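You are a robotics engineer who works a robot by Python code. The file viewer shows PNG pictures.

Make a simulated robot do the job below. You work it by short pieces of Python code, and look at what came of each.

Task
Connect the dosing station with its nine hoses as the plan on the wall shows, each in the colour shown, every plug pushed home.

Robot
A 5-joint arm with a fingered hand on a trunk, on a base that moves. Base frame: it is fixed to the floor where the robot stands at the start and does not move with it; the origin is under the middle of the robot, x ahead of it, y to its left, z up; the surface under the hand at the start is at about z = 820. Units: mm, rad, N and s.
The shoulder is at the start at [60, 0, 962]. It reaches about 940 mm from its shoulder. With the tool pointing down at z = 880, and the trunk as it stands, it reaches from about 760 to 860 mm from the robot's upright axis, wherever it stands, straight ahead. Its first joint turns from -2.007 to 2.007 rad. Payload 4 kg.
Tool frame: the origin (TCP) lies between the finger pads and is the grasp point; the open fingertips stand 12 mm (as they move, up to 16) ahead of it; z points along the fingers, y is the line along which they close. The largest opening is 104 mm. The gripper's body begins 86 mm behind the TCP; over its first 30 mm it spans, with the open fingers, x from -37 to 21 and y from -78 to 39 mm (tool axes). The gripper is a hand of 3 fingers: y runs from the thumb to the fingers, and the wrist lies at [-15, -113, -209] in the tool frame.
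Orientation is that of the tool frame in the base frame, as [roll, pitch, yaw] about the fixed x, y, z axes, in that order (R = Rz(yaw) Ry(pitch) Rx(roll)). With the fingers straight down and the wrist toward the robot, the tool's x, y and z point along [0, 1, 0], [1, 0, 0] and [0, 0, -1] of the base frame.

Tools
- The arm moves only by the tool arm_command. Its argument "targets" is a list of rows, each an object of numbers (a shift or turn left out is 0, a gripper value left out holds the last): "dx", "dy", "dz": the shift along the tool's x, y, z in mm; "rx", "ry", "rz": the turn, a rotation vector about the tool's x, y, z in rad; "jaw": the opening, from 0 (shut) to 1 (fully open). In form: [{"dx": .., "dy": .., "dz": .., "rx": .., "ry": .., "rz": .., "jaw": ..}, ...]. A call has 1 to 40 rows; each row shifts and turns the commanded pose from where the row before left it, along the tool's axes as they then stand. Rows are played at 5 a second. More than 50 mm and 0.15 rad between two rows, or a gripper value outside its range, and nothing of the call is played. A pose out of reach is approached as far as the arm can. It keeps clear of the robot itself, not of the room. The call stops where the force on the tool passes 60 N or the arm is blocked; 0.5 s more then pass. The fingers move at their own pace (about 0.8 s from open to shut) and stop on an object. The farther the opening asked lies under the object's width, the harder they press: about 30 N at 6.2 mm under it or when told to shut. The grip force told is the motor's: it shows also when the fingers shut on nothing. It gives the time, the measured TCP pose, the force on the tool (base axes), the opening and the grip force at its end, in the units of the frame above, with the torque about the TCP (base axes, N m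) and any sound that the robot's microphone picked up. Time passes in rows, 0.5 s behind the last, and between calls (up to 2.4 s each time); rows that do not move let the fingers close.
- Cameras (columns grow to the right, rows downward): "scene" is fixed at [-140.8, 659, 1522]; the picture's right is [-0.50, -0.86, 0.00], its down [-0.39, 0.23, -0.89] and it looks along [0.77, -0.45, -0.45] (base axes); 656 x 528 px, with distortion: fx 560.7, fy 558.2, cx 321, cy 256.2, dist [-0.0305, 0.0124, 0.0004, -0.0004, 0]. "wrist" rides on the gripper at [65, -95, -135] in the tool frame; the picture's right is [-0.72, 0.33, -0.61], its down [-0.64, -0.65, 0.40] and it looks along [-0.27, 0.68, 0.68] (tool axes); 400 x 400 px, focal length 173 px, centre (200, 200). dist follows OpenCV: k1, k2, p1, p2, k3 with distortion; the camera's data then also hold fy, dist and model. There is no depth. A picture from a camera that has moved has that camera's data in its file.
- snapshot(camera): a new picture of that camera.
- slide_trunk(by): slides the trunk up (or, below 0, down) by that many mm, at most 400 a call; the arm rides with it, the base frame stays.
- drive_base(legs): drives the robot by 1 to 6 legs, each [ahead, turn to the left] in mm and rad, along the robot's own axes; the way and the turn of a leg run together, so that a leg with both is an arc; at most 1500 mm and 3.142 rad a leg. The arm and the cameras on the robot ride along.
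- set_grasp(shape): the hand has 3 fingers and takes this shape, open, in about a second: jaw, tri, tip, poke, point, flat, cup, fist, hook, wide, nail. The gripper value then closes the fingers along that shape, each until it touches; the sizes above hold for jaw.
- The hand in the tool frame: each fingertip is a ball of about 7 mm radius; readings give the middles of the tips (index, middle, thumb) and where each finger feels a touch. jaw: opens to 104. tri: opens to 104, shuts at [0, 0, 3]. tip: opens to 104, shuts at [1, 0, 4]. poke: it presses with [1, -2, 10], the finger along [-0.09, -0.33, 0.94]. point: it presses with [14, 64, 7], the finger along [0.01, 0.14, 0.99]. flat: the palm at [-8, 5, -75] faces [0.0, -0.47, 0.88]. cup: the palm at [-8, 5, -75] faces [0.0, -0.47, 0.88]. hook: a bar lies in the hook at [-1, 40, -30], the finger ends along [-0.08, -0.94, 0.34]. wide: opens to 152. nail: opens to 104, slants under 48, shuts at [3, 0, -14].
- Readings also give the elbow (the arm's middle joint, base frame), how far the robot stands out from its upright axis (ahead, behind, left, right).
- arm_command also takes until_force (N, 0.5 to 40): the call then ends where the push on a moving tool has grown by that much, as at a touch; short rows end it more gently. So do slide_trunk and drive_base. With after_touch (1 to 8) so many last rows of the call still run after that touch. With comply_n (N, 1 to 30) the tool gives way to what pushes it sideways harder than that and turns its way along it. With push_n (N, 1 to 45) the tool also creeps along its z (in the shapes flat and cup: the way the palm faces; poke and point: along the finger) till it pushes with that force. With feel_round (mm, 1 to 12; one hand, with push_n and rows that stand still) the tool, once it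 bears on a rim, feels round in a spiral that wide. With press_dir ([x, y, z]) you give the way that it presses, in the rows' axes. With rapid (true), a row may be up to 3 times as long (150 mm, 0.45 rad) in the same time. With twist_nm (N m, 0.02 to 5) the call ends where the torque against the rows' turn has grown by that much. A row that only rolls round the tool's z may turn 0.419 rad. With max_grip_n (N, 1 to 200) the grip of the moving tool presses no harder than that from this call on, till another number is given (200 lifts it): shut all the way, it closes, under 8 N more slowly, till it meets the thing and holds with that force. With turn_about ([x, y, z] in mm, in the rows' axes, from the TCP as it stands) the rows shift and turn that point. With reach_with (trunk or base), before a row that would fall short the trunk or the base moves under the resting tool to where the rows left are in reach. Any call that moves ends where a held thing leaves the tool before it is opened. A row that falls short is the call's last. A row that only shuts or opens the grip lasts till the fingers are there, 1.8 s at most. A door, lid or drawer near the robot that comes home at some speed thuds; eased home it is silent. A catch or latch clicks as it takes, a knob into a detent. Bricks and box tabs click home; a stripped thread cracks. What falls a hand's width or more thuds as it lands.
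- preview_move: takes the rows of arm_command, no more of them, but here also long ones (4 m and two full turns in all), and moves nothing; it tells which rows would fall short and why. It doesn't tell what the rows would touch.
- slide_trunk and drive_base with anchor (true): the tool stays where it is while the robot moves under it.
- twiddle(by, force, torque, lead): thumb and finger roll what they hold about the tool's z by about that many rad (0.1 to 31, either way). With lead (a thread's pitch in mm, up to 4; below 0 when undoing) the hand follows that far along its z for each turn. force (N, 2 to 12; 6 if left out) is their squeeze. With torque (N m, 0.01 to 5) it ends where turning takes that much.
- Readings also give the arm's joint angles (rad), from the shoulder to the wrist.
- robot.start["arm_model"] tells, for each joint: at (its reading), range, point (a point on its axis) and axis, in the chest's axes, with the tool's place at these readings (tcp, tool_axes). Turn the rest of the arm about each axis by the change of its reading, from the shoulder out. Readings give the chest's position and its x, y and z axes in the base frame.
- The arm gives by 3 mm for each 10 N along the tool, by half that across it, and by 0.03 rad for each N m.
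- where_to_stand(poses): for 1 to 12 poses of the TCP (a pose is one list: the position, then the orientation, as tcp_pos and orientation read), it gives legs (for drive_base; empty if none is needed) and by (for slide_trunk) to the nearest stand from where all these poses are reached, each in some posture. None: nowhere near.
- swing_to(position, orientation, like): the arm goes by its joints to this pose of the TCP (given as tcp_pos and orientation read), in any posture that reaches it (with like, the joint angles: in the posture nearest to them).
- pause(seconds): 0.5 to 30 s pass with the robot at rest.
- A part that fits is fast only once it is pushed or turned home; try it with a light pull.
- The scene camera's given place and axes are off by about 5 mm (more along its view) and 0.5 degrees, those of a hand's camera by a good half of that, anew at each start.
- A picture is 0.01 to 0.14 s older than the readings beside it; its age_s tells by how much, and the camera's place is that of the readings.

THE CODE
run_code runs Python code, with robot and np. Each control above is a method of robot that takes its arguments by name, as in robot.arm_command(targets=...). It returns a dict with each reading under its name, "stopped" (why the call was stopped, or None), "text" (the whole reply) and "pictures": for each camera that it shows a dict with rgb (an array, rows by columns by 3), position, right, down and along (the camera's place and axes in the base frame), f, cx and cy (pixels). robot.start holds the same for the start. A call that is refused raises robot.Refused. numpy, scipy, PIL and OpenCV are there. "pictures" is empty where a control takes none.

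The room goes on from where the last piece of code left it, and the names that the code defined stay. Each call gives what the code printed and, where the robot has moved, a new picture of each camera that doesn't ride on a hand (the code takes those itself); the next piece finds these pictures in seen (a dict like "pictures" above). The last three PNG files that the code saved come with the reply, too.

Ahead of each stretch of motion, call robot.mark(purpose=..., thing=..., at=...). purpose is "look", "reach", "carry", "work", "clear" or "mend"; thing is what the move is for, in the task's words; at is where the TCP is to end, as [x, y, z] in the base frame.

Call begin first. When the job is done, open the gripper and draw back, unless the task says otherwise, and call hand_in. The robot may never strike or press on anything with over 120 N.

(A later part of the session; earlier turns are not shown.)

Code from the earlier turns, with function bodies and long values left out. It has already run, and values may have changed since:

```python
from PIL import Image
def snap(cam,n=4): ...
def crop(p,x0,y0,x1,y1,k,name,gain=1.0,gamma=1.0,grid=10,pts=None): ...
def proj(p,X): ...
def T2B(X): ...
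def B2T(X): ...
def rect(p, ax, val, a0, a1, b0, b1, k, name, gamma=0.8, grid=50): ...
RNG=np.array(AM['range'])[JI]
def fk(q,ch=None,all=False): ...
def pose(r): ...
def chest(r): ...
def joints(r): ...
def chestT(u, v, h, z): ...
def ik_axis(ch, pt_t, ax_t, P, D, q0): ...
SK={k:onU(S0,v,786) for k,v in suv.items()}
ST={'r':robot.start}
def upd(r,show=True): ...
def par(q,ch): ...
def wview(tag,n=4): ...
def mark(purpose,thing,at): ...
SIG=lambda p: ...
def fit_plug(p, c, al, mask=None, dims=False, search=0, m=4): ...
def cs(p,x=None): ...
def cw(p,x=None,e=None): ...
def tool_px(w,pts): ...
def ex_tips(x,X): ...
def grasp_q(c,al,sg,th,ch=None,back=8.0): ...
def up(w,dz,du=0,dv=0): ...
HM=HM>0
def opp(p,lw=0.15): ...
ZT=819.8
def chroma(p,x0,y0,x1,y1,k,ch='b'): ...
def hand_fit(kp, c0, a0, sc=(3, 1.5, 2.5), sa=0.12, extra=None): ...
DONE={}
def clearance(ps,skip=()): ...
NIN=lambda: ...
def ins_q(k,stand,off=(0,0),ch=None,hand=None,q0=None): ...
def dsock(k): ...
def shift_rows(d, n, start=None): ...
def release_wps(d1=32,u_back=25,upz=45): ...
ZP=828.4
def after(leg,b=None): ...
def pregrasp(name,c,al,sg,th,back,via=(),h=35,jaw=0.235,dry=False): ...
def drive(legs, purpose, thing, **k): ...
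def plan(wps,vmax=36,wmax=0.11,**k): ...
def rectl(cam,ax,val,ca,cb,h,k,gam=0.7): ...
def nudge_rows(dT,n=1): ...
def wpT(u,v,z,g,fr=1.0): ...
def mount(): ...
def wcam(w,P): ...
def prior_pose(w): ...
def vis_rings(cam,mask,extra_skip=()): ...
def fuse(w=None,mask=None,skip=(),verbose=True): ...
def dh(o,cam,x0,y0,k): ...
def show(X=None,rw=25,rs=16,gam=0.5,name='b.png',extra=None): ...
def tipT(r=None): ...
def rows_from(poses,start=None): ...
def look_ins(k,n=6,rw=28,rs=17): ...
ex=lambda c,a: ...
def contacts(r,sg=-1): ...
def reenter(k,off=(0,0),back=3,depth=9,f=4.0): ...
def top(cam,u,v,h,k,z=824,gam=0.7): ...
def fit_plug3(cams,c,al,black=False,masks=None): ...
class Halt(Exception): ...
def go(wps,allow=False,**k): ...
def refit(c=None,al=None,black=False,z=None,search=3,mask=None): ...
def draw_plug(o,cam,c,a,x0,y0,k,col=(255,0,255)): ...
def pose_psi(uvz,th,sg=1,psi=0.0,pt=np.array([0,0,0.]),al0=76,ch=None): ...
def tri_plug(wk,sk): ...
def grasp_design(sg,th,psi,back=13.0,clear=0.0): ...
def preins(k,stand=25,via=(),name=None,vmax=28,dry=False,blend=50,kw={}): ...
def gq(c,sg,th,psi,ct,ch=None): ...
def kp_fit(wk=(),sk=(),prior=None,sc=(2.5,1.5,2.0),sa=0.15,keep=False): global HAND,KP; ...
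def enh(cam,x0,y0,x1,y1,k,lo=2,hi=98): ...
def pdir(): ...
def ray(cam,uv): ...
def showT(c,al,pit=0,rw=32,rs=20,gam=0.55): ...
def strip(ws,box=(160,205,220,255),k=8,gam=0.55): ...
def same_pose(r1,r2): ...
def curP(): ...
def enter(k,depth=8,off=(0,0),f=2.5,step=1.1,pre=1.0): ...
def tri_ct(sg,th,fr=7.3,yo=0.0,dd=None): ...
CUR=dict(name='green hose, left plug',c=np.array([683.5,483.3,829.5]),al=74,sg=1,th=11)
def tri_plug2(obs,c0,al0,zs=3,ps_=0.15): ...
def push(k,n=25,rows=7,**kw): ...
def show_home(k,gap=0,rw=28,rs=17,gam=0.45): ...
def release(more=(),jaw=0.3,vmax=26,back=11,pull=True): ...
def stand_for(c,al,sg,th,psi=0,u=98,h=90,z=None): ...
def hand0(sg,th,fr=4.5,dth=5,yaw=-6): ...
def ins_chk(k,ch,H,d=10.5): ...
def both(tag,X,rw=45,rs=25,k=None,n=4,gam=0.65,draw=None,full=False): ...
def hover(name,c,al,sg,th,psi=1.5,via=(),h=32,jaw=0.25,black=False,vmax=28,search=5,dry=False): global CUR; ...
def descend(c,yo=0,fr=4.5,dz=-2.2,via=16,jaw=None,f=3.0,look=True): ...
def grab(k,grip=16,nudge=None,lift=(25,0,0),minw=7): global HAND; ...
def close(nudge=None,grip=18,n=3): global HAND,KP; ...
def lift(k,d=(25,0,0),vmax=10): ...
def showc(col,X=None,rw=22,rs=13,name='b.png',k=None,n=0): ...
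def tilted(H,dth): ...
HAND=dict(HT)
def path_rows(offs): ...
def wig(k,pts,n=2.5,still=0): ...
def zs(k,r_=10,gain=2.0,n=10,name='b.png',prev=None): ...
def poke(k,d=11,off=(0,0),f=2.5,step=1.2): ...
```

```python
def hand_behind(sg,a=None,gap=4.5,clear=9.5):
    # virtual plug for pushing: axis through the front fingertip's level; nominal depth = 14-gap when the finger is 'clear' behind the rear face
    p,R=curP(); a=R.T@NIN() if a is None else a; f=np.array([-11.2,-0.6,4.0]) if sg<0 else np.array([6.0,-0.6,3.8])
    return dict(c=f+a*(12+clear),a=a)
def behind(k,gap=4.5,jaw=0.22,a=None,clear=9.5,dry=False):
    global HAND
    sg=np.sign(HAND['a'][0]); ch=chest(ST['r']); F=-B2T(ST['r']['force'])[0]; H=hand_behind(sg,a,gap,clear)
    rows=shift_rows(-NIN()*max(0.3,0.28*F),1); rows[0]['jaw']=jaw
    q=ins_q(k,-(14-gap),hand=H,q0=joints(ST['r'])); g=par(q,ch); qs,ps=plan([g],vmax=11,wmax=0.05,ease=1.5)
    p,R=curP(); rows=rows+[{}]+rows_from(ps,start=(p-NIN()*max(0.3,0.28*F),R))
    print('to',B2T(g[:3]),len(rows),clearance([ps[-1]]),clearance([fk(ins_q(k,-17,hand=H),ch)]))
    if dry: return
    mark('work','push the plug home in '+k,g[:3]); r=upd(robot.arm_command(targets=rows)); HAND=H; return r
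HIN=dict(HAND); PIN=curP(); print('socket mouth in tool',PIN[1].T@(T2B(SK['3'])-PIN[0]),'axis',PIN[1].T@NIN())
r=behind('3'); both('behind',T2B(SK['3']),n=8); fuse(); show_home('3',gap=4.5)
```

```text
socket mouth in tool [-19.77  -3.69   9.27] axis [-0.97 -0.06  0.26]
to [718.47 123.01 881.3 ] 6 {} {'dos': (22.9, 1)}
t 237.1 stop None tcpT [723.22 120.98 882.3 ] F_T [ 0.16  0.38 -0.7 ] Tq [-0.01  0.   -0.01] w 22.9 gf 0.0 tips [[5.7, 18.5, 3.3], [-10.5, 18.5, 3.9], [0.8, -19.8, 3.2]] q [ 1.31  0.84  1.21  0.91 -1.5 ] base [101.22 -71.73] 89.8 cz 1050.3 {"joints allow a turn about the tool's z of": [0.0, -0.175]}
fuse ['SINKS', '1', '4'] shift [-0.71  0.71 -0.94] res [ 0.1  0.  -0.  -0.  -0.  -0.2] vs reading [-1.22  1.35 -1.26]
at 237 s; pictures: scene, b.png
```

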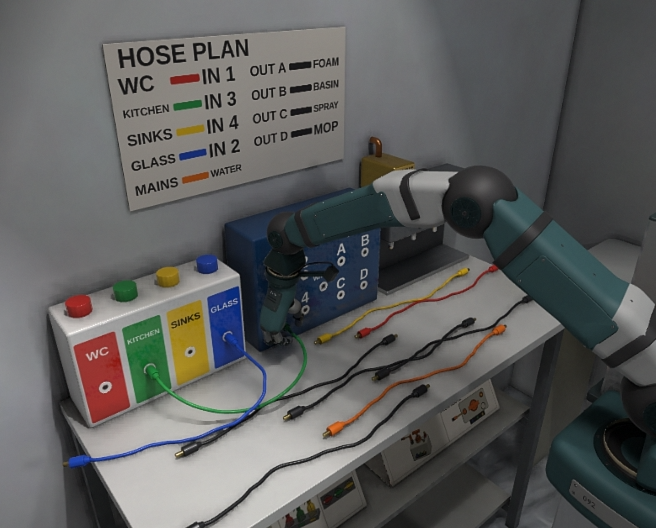

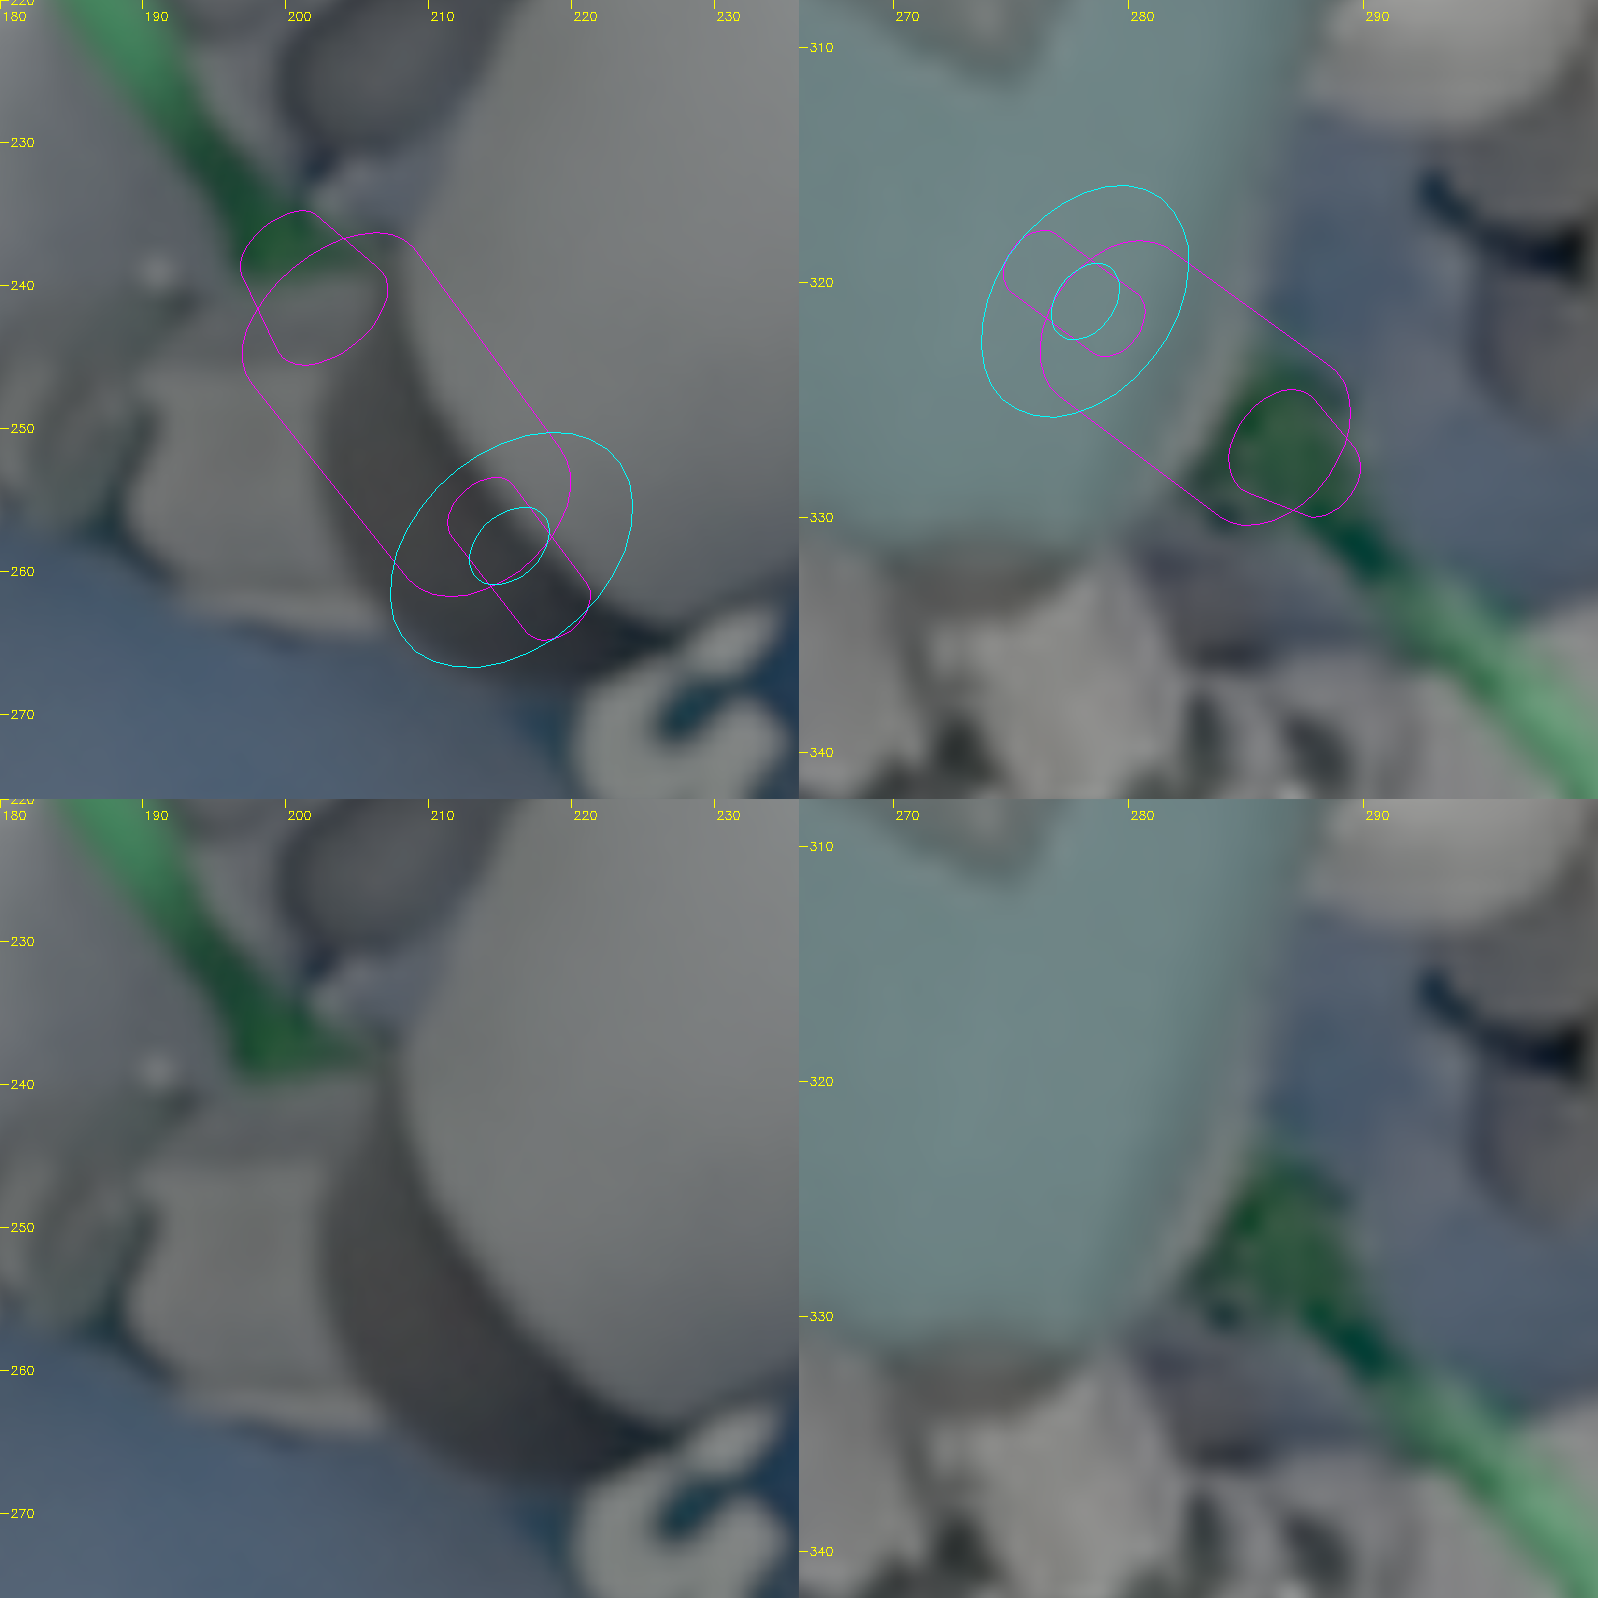

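```python
def behind(k,gap=3.5,jaw=0.22,a=None,clear=9.0,dry=False):
    global HAND
    sg=np.sign(HAND['a'][0]); ch=chest(ST['r']); F=-B2T(ST['r']['force'])[0]; H=hand_behind(sg,a,gap,clear)
    rows=shift_rows(-NIN()*max(0.3,0.3*F),1); rows[0]['jaw']=jaw
    q=ins_q(k,-(14-gap),hand=H,q0=joints(ST['r'])); g=par(q,ch); qs,ps=plan([g],vmax=11,wmax=0.05,ease=1.5)
    rows=rows+[{}]+rows_from(ps,start=curP())
    print('to',B2T(g[:3]),len(rows),clearance([ps[-1]]),clearance([fk(ins_q(k,-17,hand=H),ch)]))
    if dry: return
    mark('work','push the plug home in '+k,g[:3]); r=upd(robot.arm_command(targets=rows)); HAND=H; return r
def home(k,n=28,rows=9,grip=20):
    mark('work','push the plug home in '+k,pose(ST['r'])[0]+NIN()*7)
    r=upd(robot.arm_command(targets=[dict(jaw=0.0)]+[{}]*rows,push_n=n,press_dir=pdir(),max_grip_n=grip)); print('HEARD',r.get('heard')); return r
r=home('3'); both('pushed',T2B(SK['3']),n=8); fuse(); show_home('3',gap=0)
```

```text
t 241.8 stop None tcpT [731.99 124.68 882.4 ] F_T [-26.9    4.67  -0.2 ] Tq [0.02 0.18 0.03] w 0.0 gf 20.1 tips [[6.6, 7.5, 4.9], [-11.1, 9.0, 2.7], [1.9, -8.8, 4.2]] q [ 1.31  0.9   1.1   0.97 -1.5 ] base [101.22 -71.73] 89.8 cz 1050.9 {'mean force': [-27.38, 1.36, -0.02], 'touch': [None, [-13.4, 5.8, 4.6], [-2.9, -5.5, 5.1]], "joints allow a turn about the tool's z of": [0.175, -0.175], 'heard': 'snap'}
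HEARD snap
fuse ['SINKS', '1', '4'] shift [-1.39  0.37 -1.01] res [ 0.  -0.  -0.  -0.1 -0.1  0. ] vs reading [-0.9   0.93 -1.31]
at 242 s; pictures: scene, b.png
```

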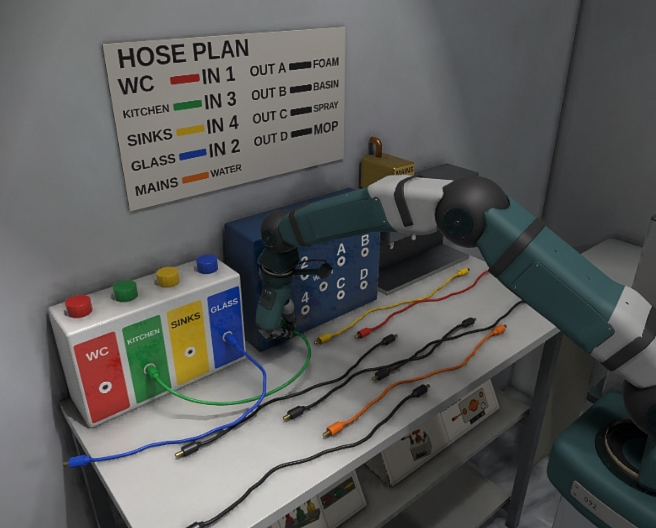

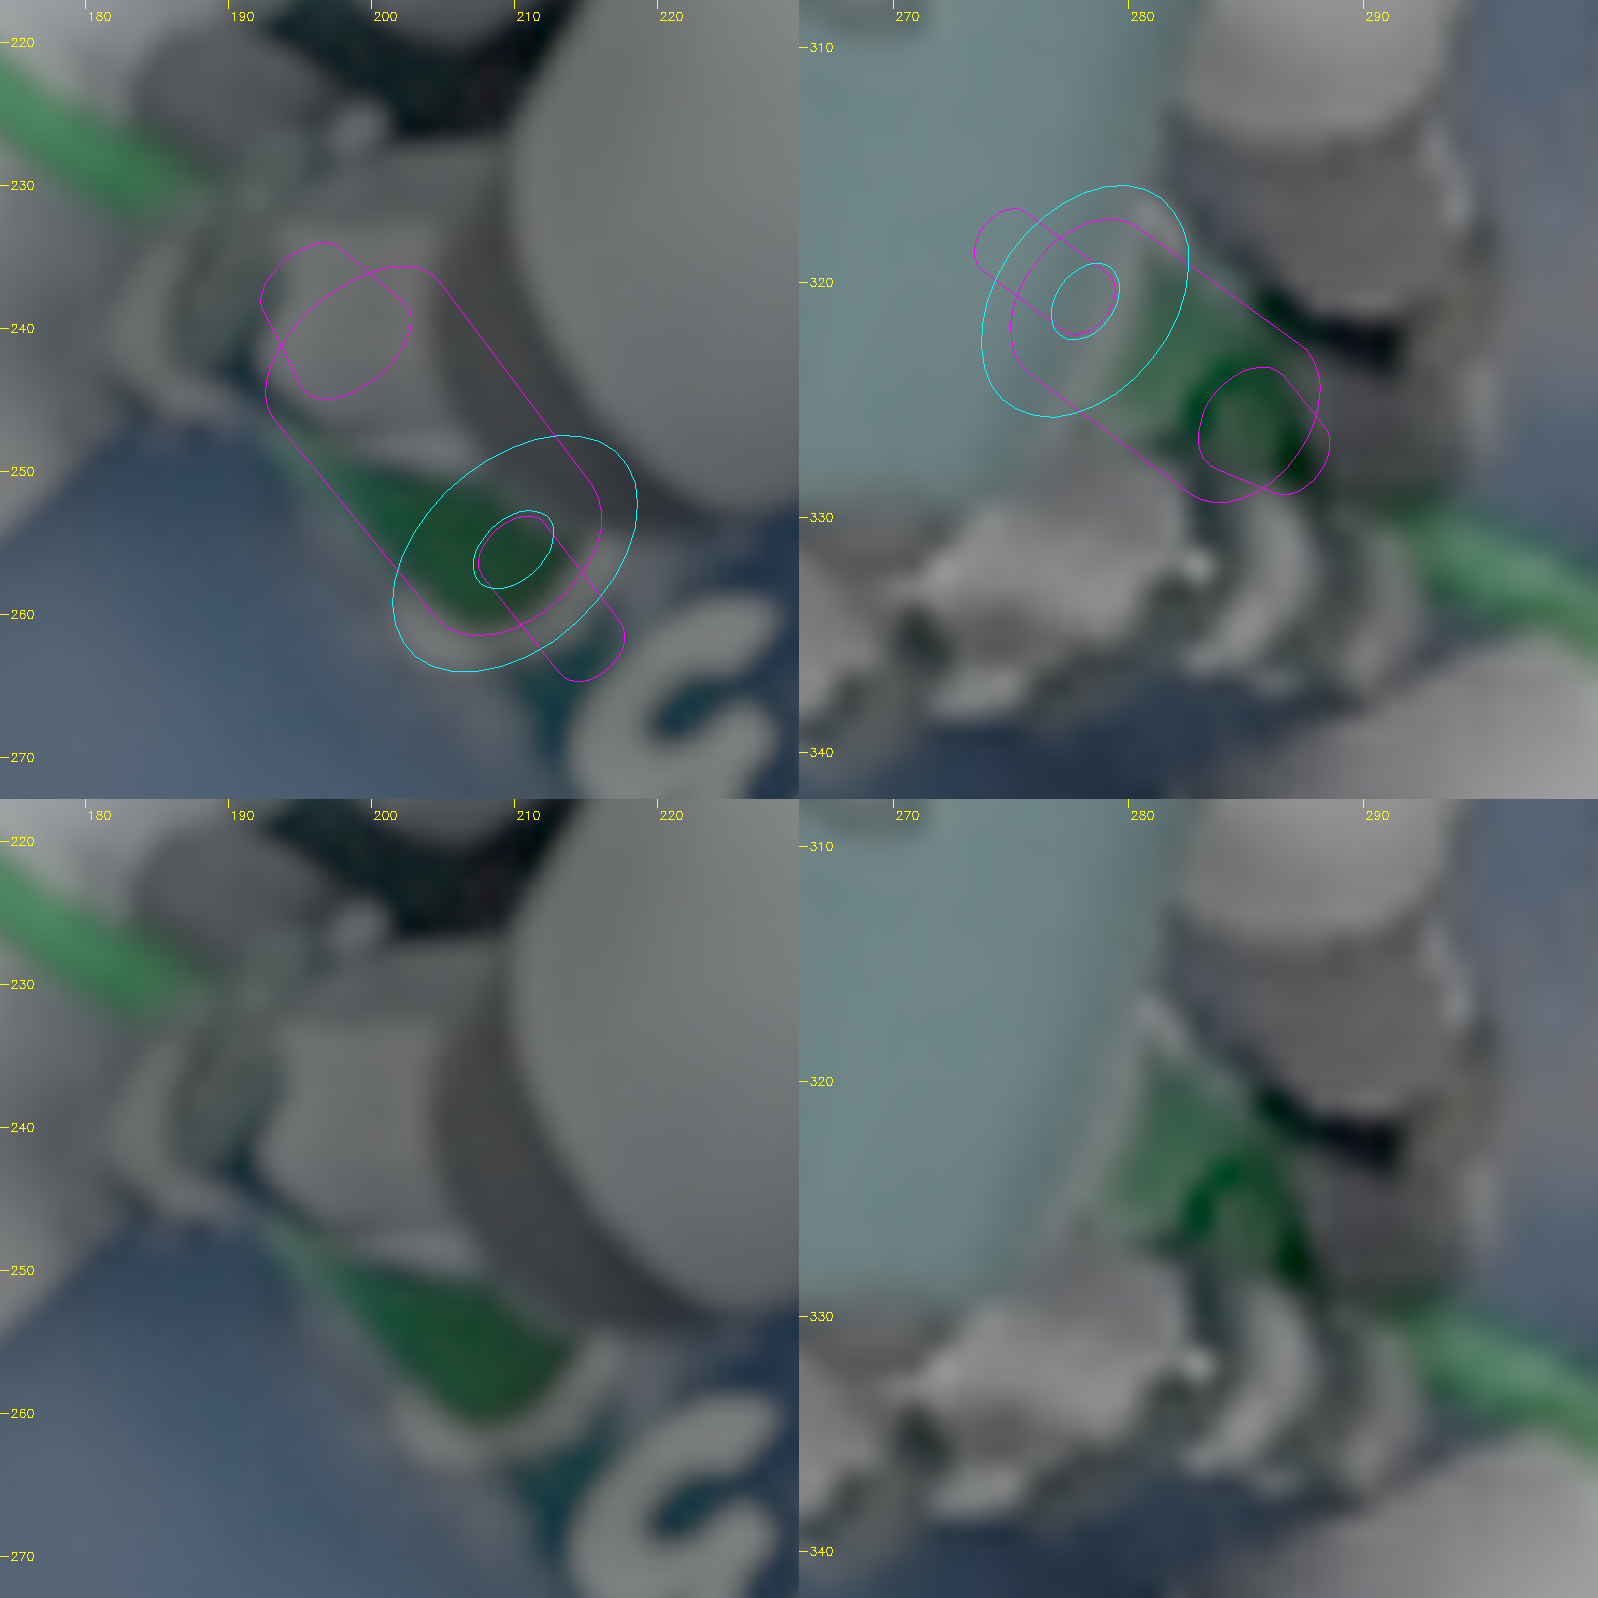

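```python
DONE['3']='green'
s=cs(ST['S']); f=fit_plug(opp(s),[718,43,ZP],88,search=3); print(f)
ch=chest(ST['r'])
for psi in (0,2,4,6):
    q,e,al=gq(np.r_[f[0][:2],ZT+8],1,6,psi,tri_ct(1,6,4.5),ch); p,R=fk(q,ch); print(psi,q,e,round(al,1),clearance([(p,R)]),B2T(R[:,1]))
print(ins_chk('SINKS',ch,hand0(1,6)))
for dv in (40,80): print(dv,ins_chk('SINKS',chestT(99,-72+dv,89.8,1050),hand0(1,6)))
rect(s,2,824,-300,150,600,780,3.5,'b.png',gamma=0.7,grid=50);
```

```text
(array([718.02,  42.29, 828.4 ]), np.float64(86.30011283566202), array([323.49, 338.09]), 3.6373489352330193, array([], dtype=float64))
0 [1.52 0.7  1.74 0.05 0.17] 4.78049582853246e-13 84.9 {'dos': (-0.2, 4)} [ 1.   -0.09 -0.  ]
2 [ 1.52  0.7   1.77 -0.01  0.17] 1.7858033879057748e-13 85.3 {'dos': (1.2, 4)} [ 1.   -0.08  0.03]
4 [ 1.52  0.69  1.79 -0.06  0.16] 2.274826031860254e-13 85.6 {'dos': (2.6, 4)} [ 0.99 -0.08  0.07]
6 [ 1.52  0.69  1.82 -0.12  0.15] 2.8354771847861593e-13 85.9 {'dos': (4.1, 4)} [ 0.99 -0.07  0.1 ]
[(array([1.11, 0.96, 0.96, 1.12, 2.24]), {'plug GLASS': (12.1, 4)}, 'roll', 40), (array([1.13, 1.13, 0.65, 1.27, 2.21]), {'can': (1.5, 11), 'cap2': (20.8, 16), 'plug GLASS': (10.9, 4)}, 'roll', 40)]
40 [(array([1.16, 0.89, 1.08, 1.07, 2.19]), {'plug GLASS': (12.1, 4)}, 'roll', 40), (array([1.18, 1.03, 0.82, 1.19, 2.17]), {'can': (1.5, 11), 'cap2': (20.7, 16), 'plug GLASS': (11.0, 4)}, 'roll', 40)]
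80 [(array([1.22, 0.84, 1.17, 1.03, 2.13]), {'plug GLASS': (12.1, 4)}, 'roll', 40), (array([1.23, 0.97, 0.94, 1.14, 2.11]), {'can': (1.5, 11), 'cap2': (20.6, 16), 'plug GLASS': (11.0, 4)}, 'roll', 40)]
at 242 s; pictures: b.png
```

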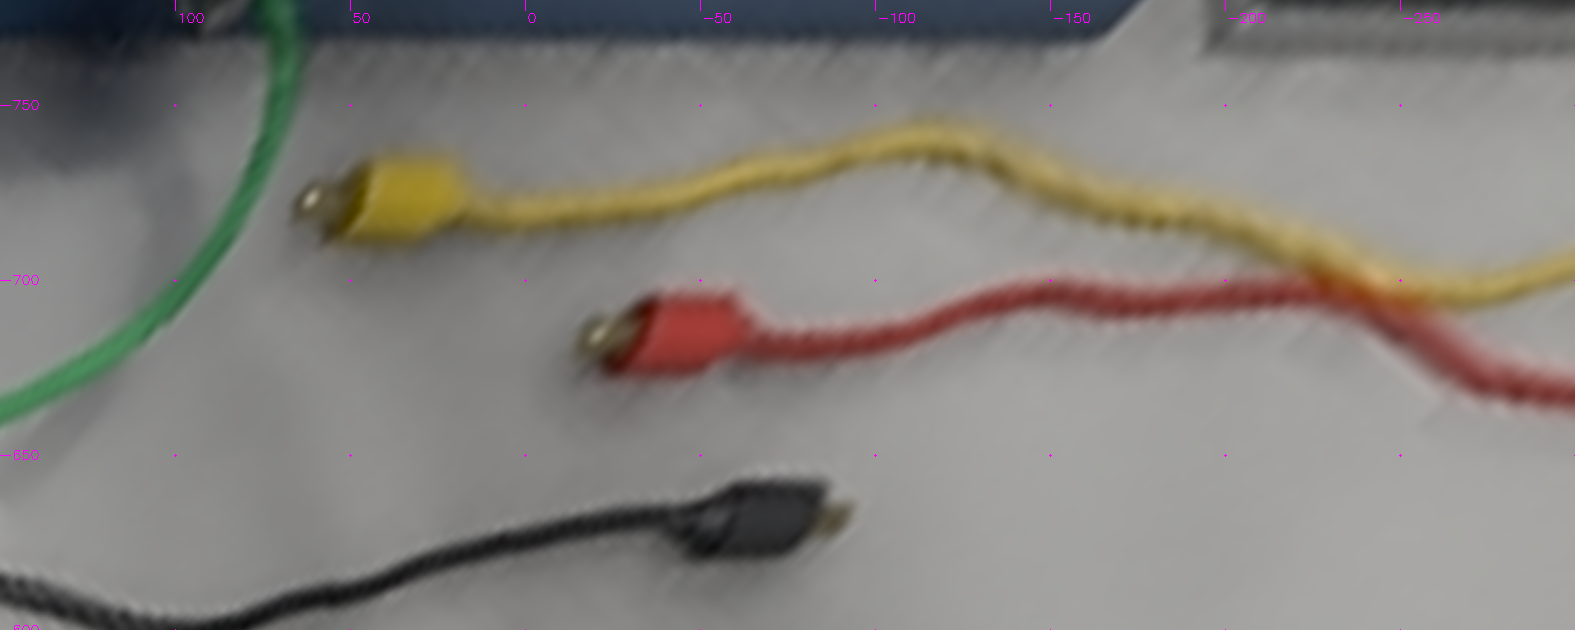

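```python
SCN=[]
def both(tag,X,rw=45,rs=25,k=None,n=4,gam=0.65,draw=None,full=False):
    w=wview(tag,n); s=snap('scene',n); ST['S']=s; ST['W']=w; w['scene']=s; out=[]
    for cam,r_ in((cw(w),rw),(cs(s),rs)):
        c=proj(cam,X)[0].round(); kk=400/r_
        o=crop(cam,c[0]-r_,c[1]-r_,c[0]+r_,c[1]+r_,kk,None,gamma=gam); out.append(o[:799,:799])
    Image.fromarray(np.hstack(out)).save('b.png')
    if full: crop(w,0,0,400,400,2.0,'a.png',gamma=0.7,grid=50)
def hover(name,c,al,sg,th,psi=1.5,via=(),h=32,jaw=0.25,black=False,vmax=28,search=5,dry=False,yo=0,pre=40,blend=40):
    global CUR
    ch=chest(ST['r']); cc=np.array([c[0],c[1],ZT+8])
    q,e,alh=gq(cc,sg,th,psi,tri_ct(sg,th,4.5,yo),ch); g=par(q,ch); print('q',q,'hand yaw',round(alh,1)); assert e<0.05
    wps=[v(g) if callable(v) else v for v in via]+[up(g,h+pre,-4),up(g,h,-1)]; qs,ps=plan(wps,vmax=vmax,blend=blend); print(len(qs),clearance(ps),clearance([fk(q,ch)]))
    if dry: return qs,ps
    CUR=dict(name=name,c=cc,al=al,sg=sg,th=th,psi=psi,black=black)
    mark('reach',name,g[:3]); r=go(wps,jaw=jaw,vmax=vmax,blend=blend)
    both('pre '+name,T2B(CUR['c']),full=True); fuse(mask=HM); return refit(CUR['c'],al,black=black,search=search)
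print(RNG)
def release(more=(),jaw=0.3,vmax=26,back=None,d1=30,u_back=22,upz=35,dry=False):
    F=-B2T(ST['r']['force'])[0]; back=0.3*F+2 if back is None else back
    rows=shift_rows(-NIN()*back,2); rows[1]['jaw']=jaw
    wps=release_wps(d1,u_back,upz)+list(more); qs,ps=plan(wps,vmax=vmax,blend=20,ease=2)
    rows=rows+[{}]+rows_from(ps)
    print(clearance(ps[3:],skip=DONE),len(rows),B2T(ps[-1][0])); assert 'every row' in robot.preview_move(targets=rows)['text']
    if dry: return
    mark('clear','the plug',ps[-1][0]); r=upd(robot.arm_command(targets=rows,max_grip_n=18)); return r
r=release()
hover('yellow hose, left plug',[718,42.5],86.5,1,6,psi=2.5,yo=3,jaw=0.22,h=30,via=[lambda g:wpT(690,70,945,g,0.7)],dry=True);
```

```text
[[-1.95  1.95]
 [-0.31  2.71]
 [ 0.03  2.57]
 [-2.01  2.01]
 [-3.    3.  ]]
{} 8 [704.24 141.76 942.01]
t 243.9 stop None tcpT [702.83 138.91 943.  ] F_T [ 0.2  -0.03  0.5 ] Tq [-0.01  0.03  0.  ] w 32.2 gf 0.0 tips [[5.6, 23.3, 3.6], [-10.7, 23.1, 3.4], [-0.7, -24.5, 3.4]] q [ 1.28  0.73  1.24  0.99 -1.51] base [101.22 -71.73] 89.8 cz 1049.9 {"joints allow a turn about the tool's z of": [0.175, -0.175]}
q [ 1.52  0.68  1.79 -0.03  0.16] hand yaw 85.5
20 {'dos': (5.6, 4)} {'dos': (4.6, 4)}
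at 244 s; pictures: scene
```

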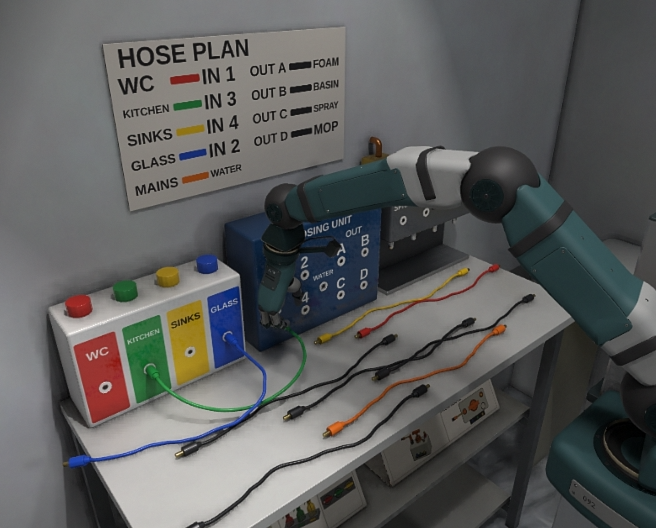

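```python
o=hover('yellow hose, left plug',[718,42.5],86.5,1,6,psi=2.5,yo=7,jaw=0.22,h=30,via=[lambda g:wpT(688,68,940,g,0.75)])
```

```text
q [ 1.52  0.67  1.81 -0.04  0.16] hand yaw 85.6
20 {'dos': (9.6, 4)} {'dos': (8.6, 4)}
20 rows max 21.9 0.121 every row is in reach
t 248.4 stop None tcpT [711.24  43.6  861.5 ] F_T [0.  0.  0.1] Tq [ 0.02 -0.   -0.02] w 22.8 gf 0.1 tips [[5.5, 18.9, 3.5], [-11.1, 17.0, 3.8], [0.2, -19.1, 3.0]] q [1.52 0.61 1.81 0.03 0.16] base [101.22 -71.73] 89.8 cz 1049.9 {"joints allow a turn about the tool's z of": [0.0, 0.0]}
  err [ 0.67 -0.51 -1.51] [-3.6  0.5  2.9]
fuse ['1', '2', '4'] shift [ 0.32 -0.16  0.45] res [ 0.1 -0.  -0.1 -0.1  0.1  0.1] vs reading [ 0.27 -0.95  1.13]
[717.29  44.29 828.4 ] 91.2 2.5
[717.81  46.69 828.4 ] 93.1 6.7
at 248 s; pictures: scene, a.png, b.png
```

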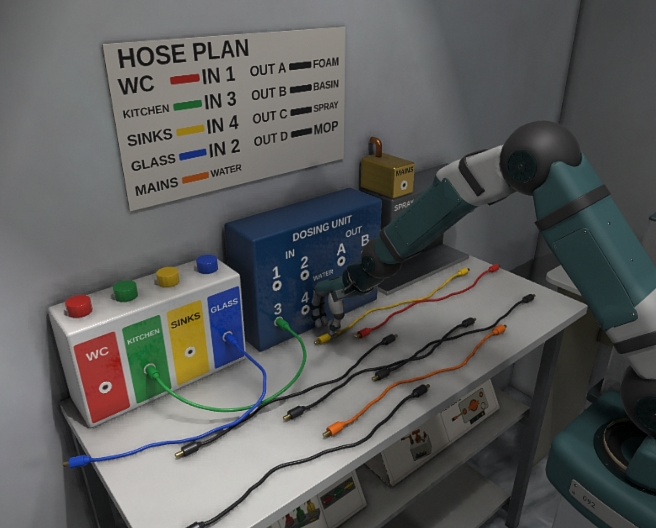

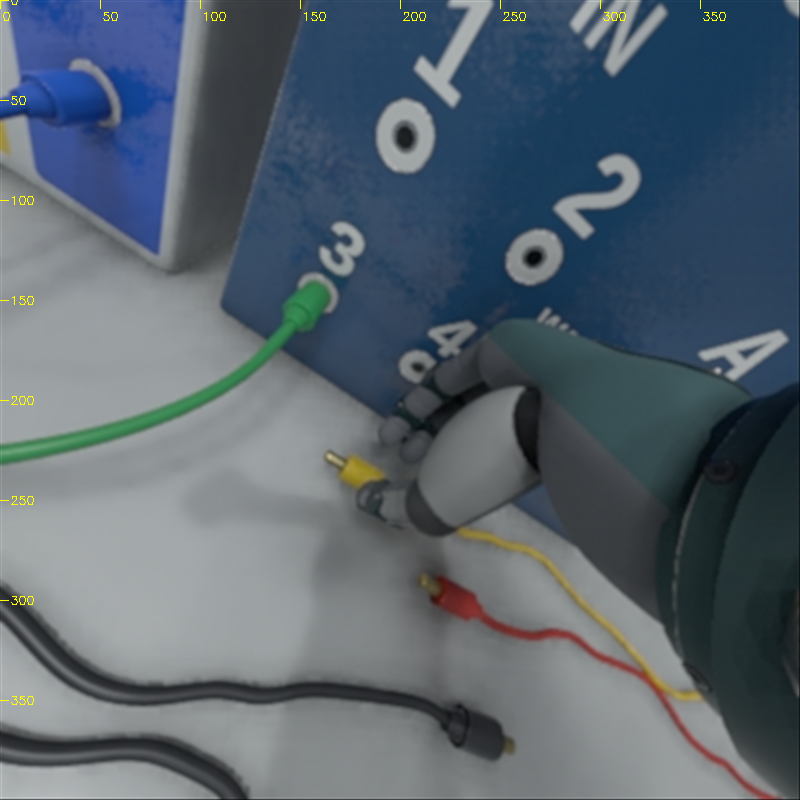

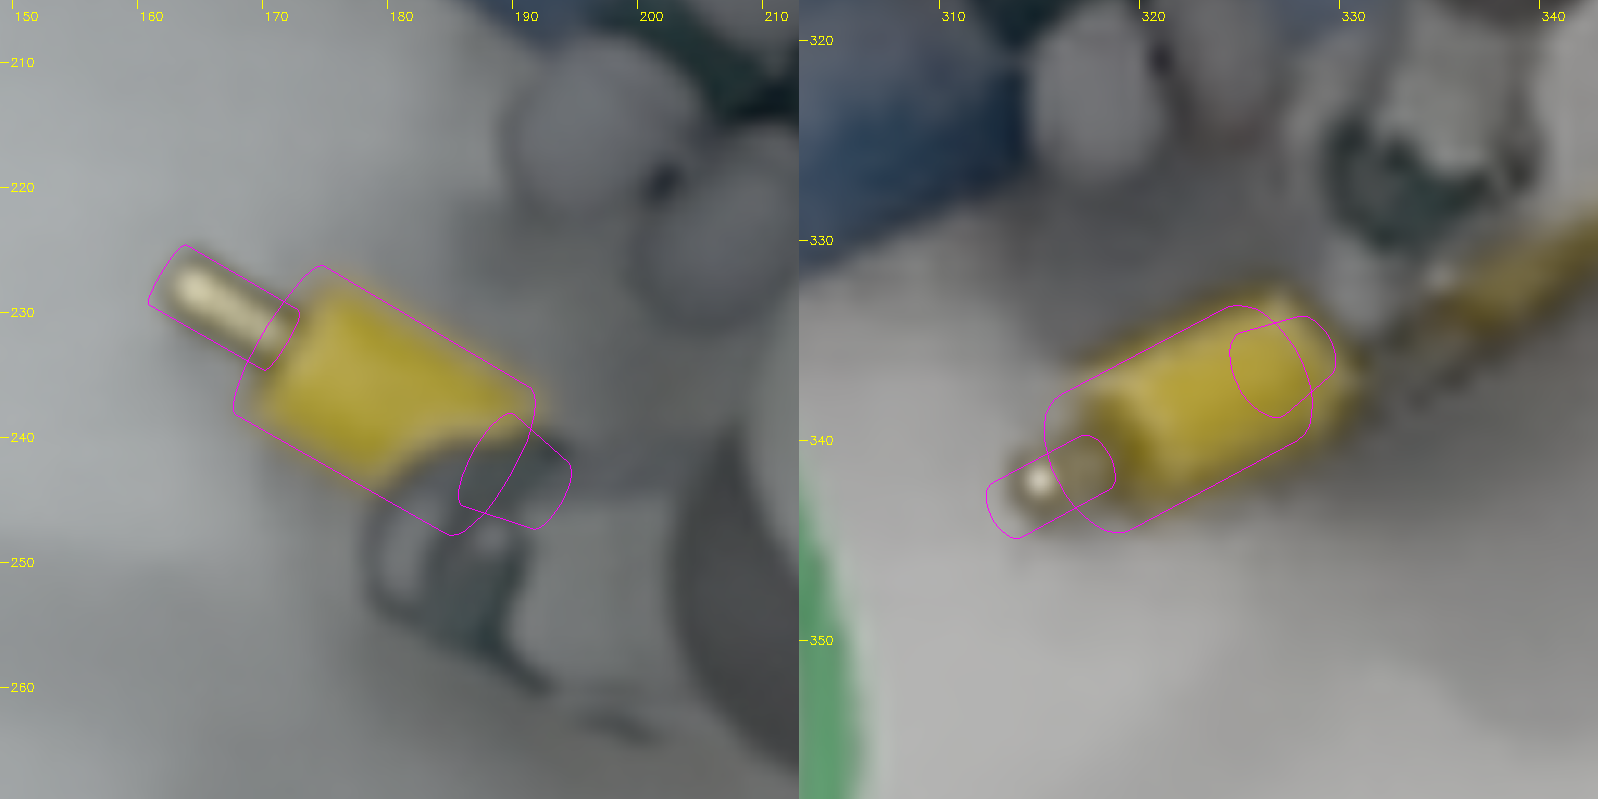

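```python
CUR['al']=90.5; CUR['psi']=2.0
r=descend([717.4,43.2],yo=2.3,fr=4.5,dz=-2.0,f=2.5)
```

```text
t 250.4 stop None tcpT [715.55  45.26 832.2 ] F_T [ 0.69 -0.11  0.1 ] Tq [-0.02 -0.03  0.  ] w 22.8 gf 0.0 tips [[5.5, 18.9, 3.5], [-11.1, 17.0, 3.8], [0.2, -19.1, 3.0]] q [ 1.52  0.68  1.78 -0.02  0.17] base [101.22 -71.73] 89.8 cz 1050.0 {'touch': [None, None, [-5.6, -19.7, 11.1]], "joints allow a turn about the tool's z of": [0.0, 0.0]}
fuse ['2', '4', 'A'] shift [ 0.03  0.05 -0.15] res [ 0.1 -0.2  0.1  0.2 -0.2  0.1] vs reading [ 0.07 -0.19  0.46]
[717.23  43.88 828.4 ] 92.0 4.0
[717.45  50.46 828.4 ] 107.0 4.8
plug in tool: wrist fit [-1.52  1.55  4.18] given [-2.18  1.77  4.11] want [-1.68 -0.7   5.35]
at 250 s; pictures: scene, b.png
```

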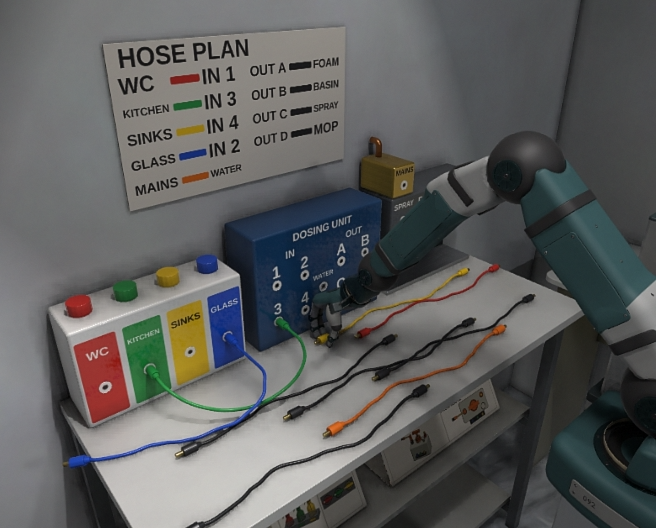

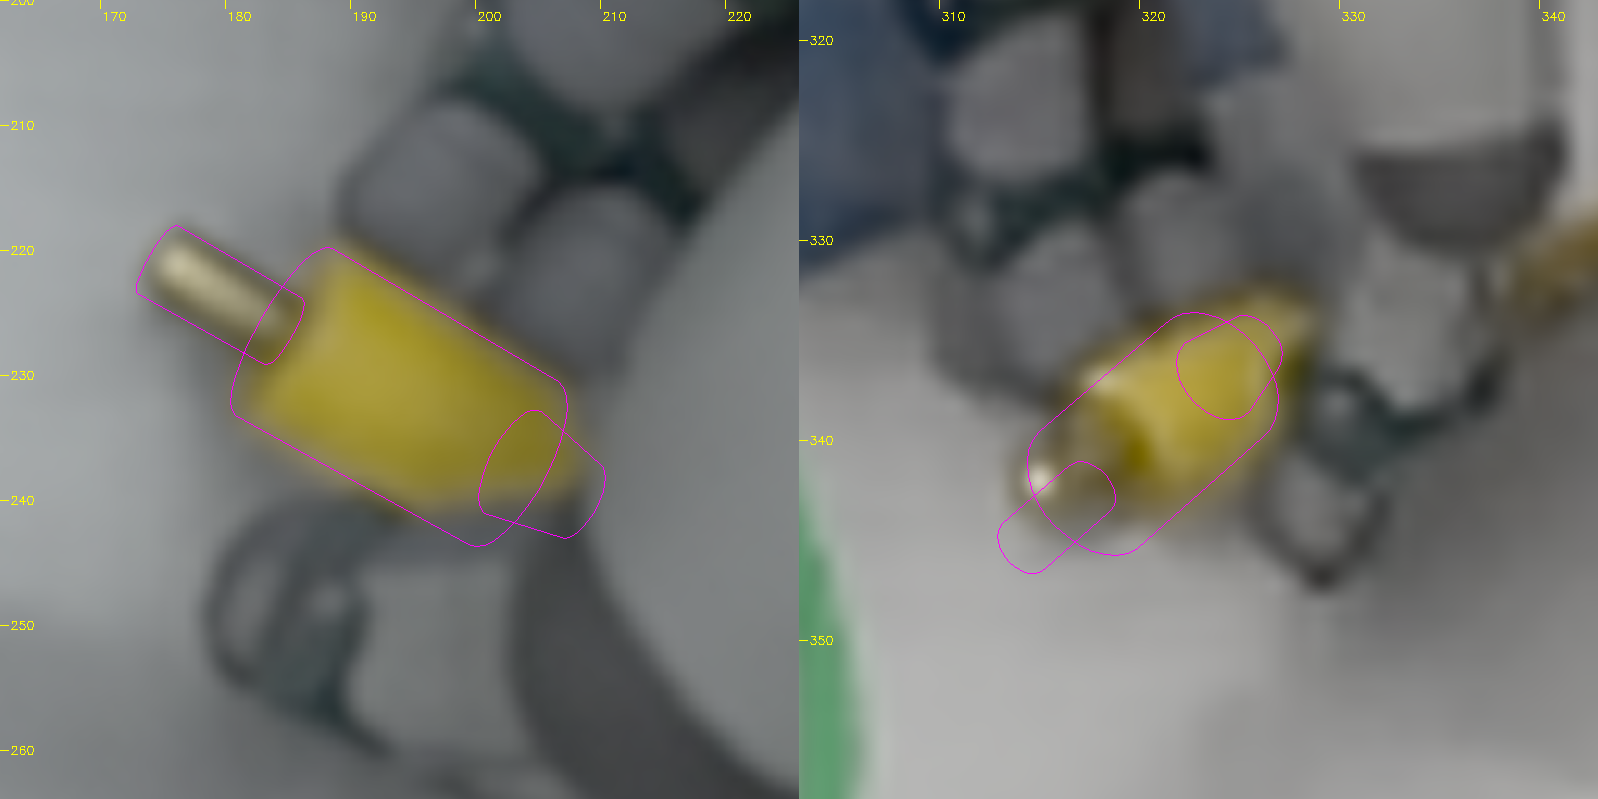

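```python
def grab(k,c0=None,grip=18,nudge=None,d=(25,0,0),n=2):
    global HAND
    r=close(nudge=nudge,grip=grip,n=n)
    if c0 is not None: HAND['c']=np.array(c0,float)
    T=r.get('touch') or [None]
    if not(9<r['width']<13.5) or any(t is None for t in T) or max(t[2] for t in T)>7.5:
        print('CHECK GRIP'); both('closed',T2B(CUR['c'])); fuse(); show(); return r
    return lift(k,d)
r=grab('SINKS',c0=[-2.1,-0.5,4.1],d=(26,-8,0))
```

```text
t 251.7 stop None tcpT [715.46  45.38 831.7 ] F_T [ 0.27 -0.24  0.  ] Tq [ 0.02 -0.    0.  ] w 14.4 gf 18.3 tips [[6.1, 12.8, 2.8], [-10.7, 14.1, 2.6], [-0.3, -12.5, 2.4]] q [ 1.51  0.68  1.78 -0.02  0.17] base [101.22 -71.73] 89.8 cz 1049.9 {'mean force': [0.14, -0.37, 0.97], 'touch': [[5.7, 8.1, 3.2], [-11.1, 8.6, 2.7], [-0.4, -8.1, 2.7]], "joints allow a turn about the tool's z of": [0.0, 0.0]}
tips T [728.79  50.71 830.02 728.82  33.93 828.44 703.09  46.32 828.85]
CHECK GRIP
fuse ['2', '4'] shift [-0.26 -0.34 -0.22] res [-0.1 -0.1  0.1  0.2] vs reading [-0.13 -0.12  0.54]
at 252 s; pictures: scene, b.png
```

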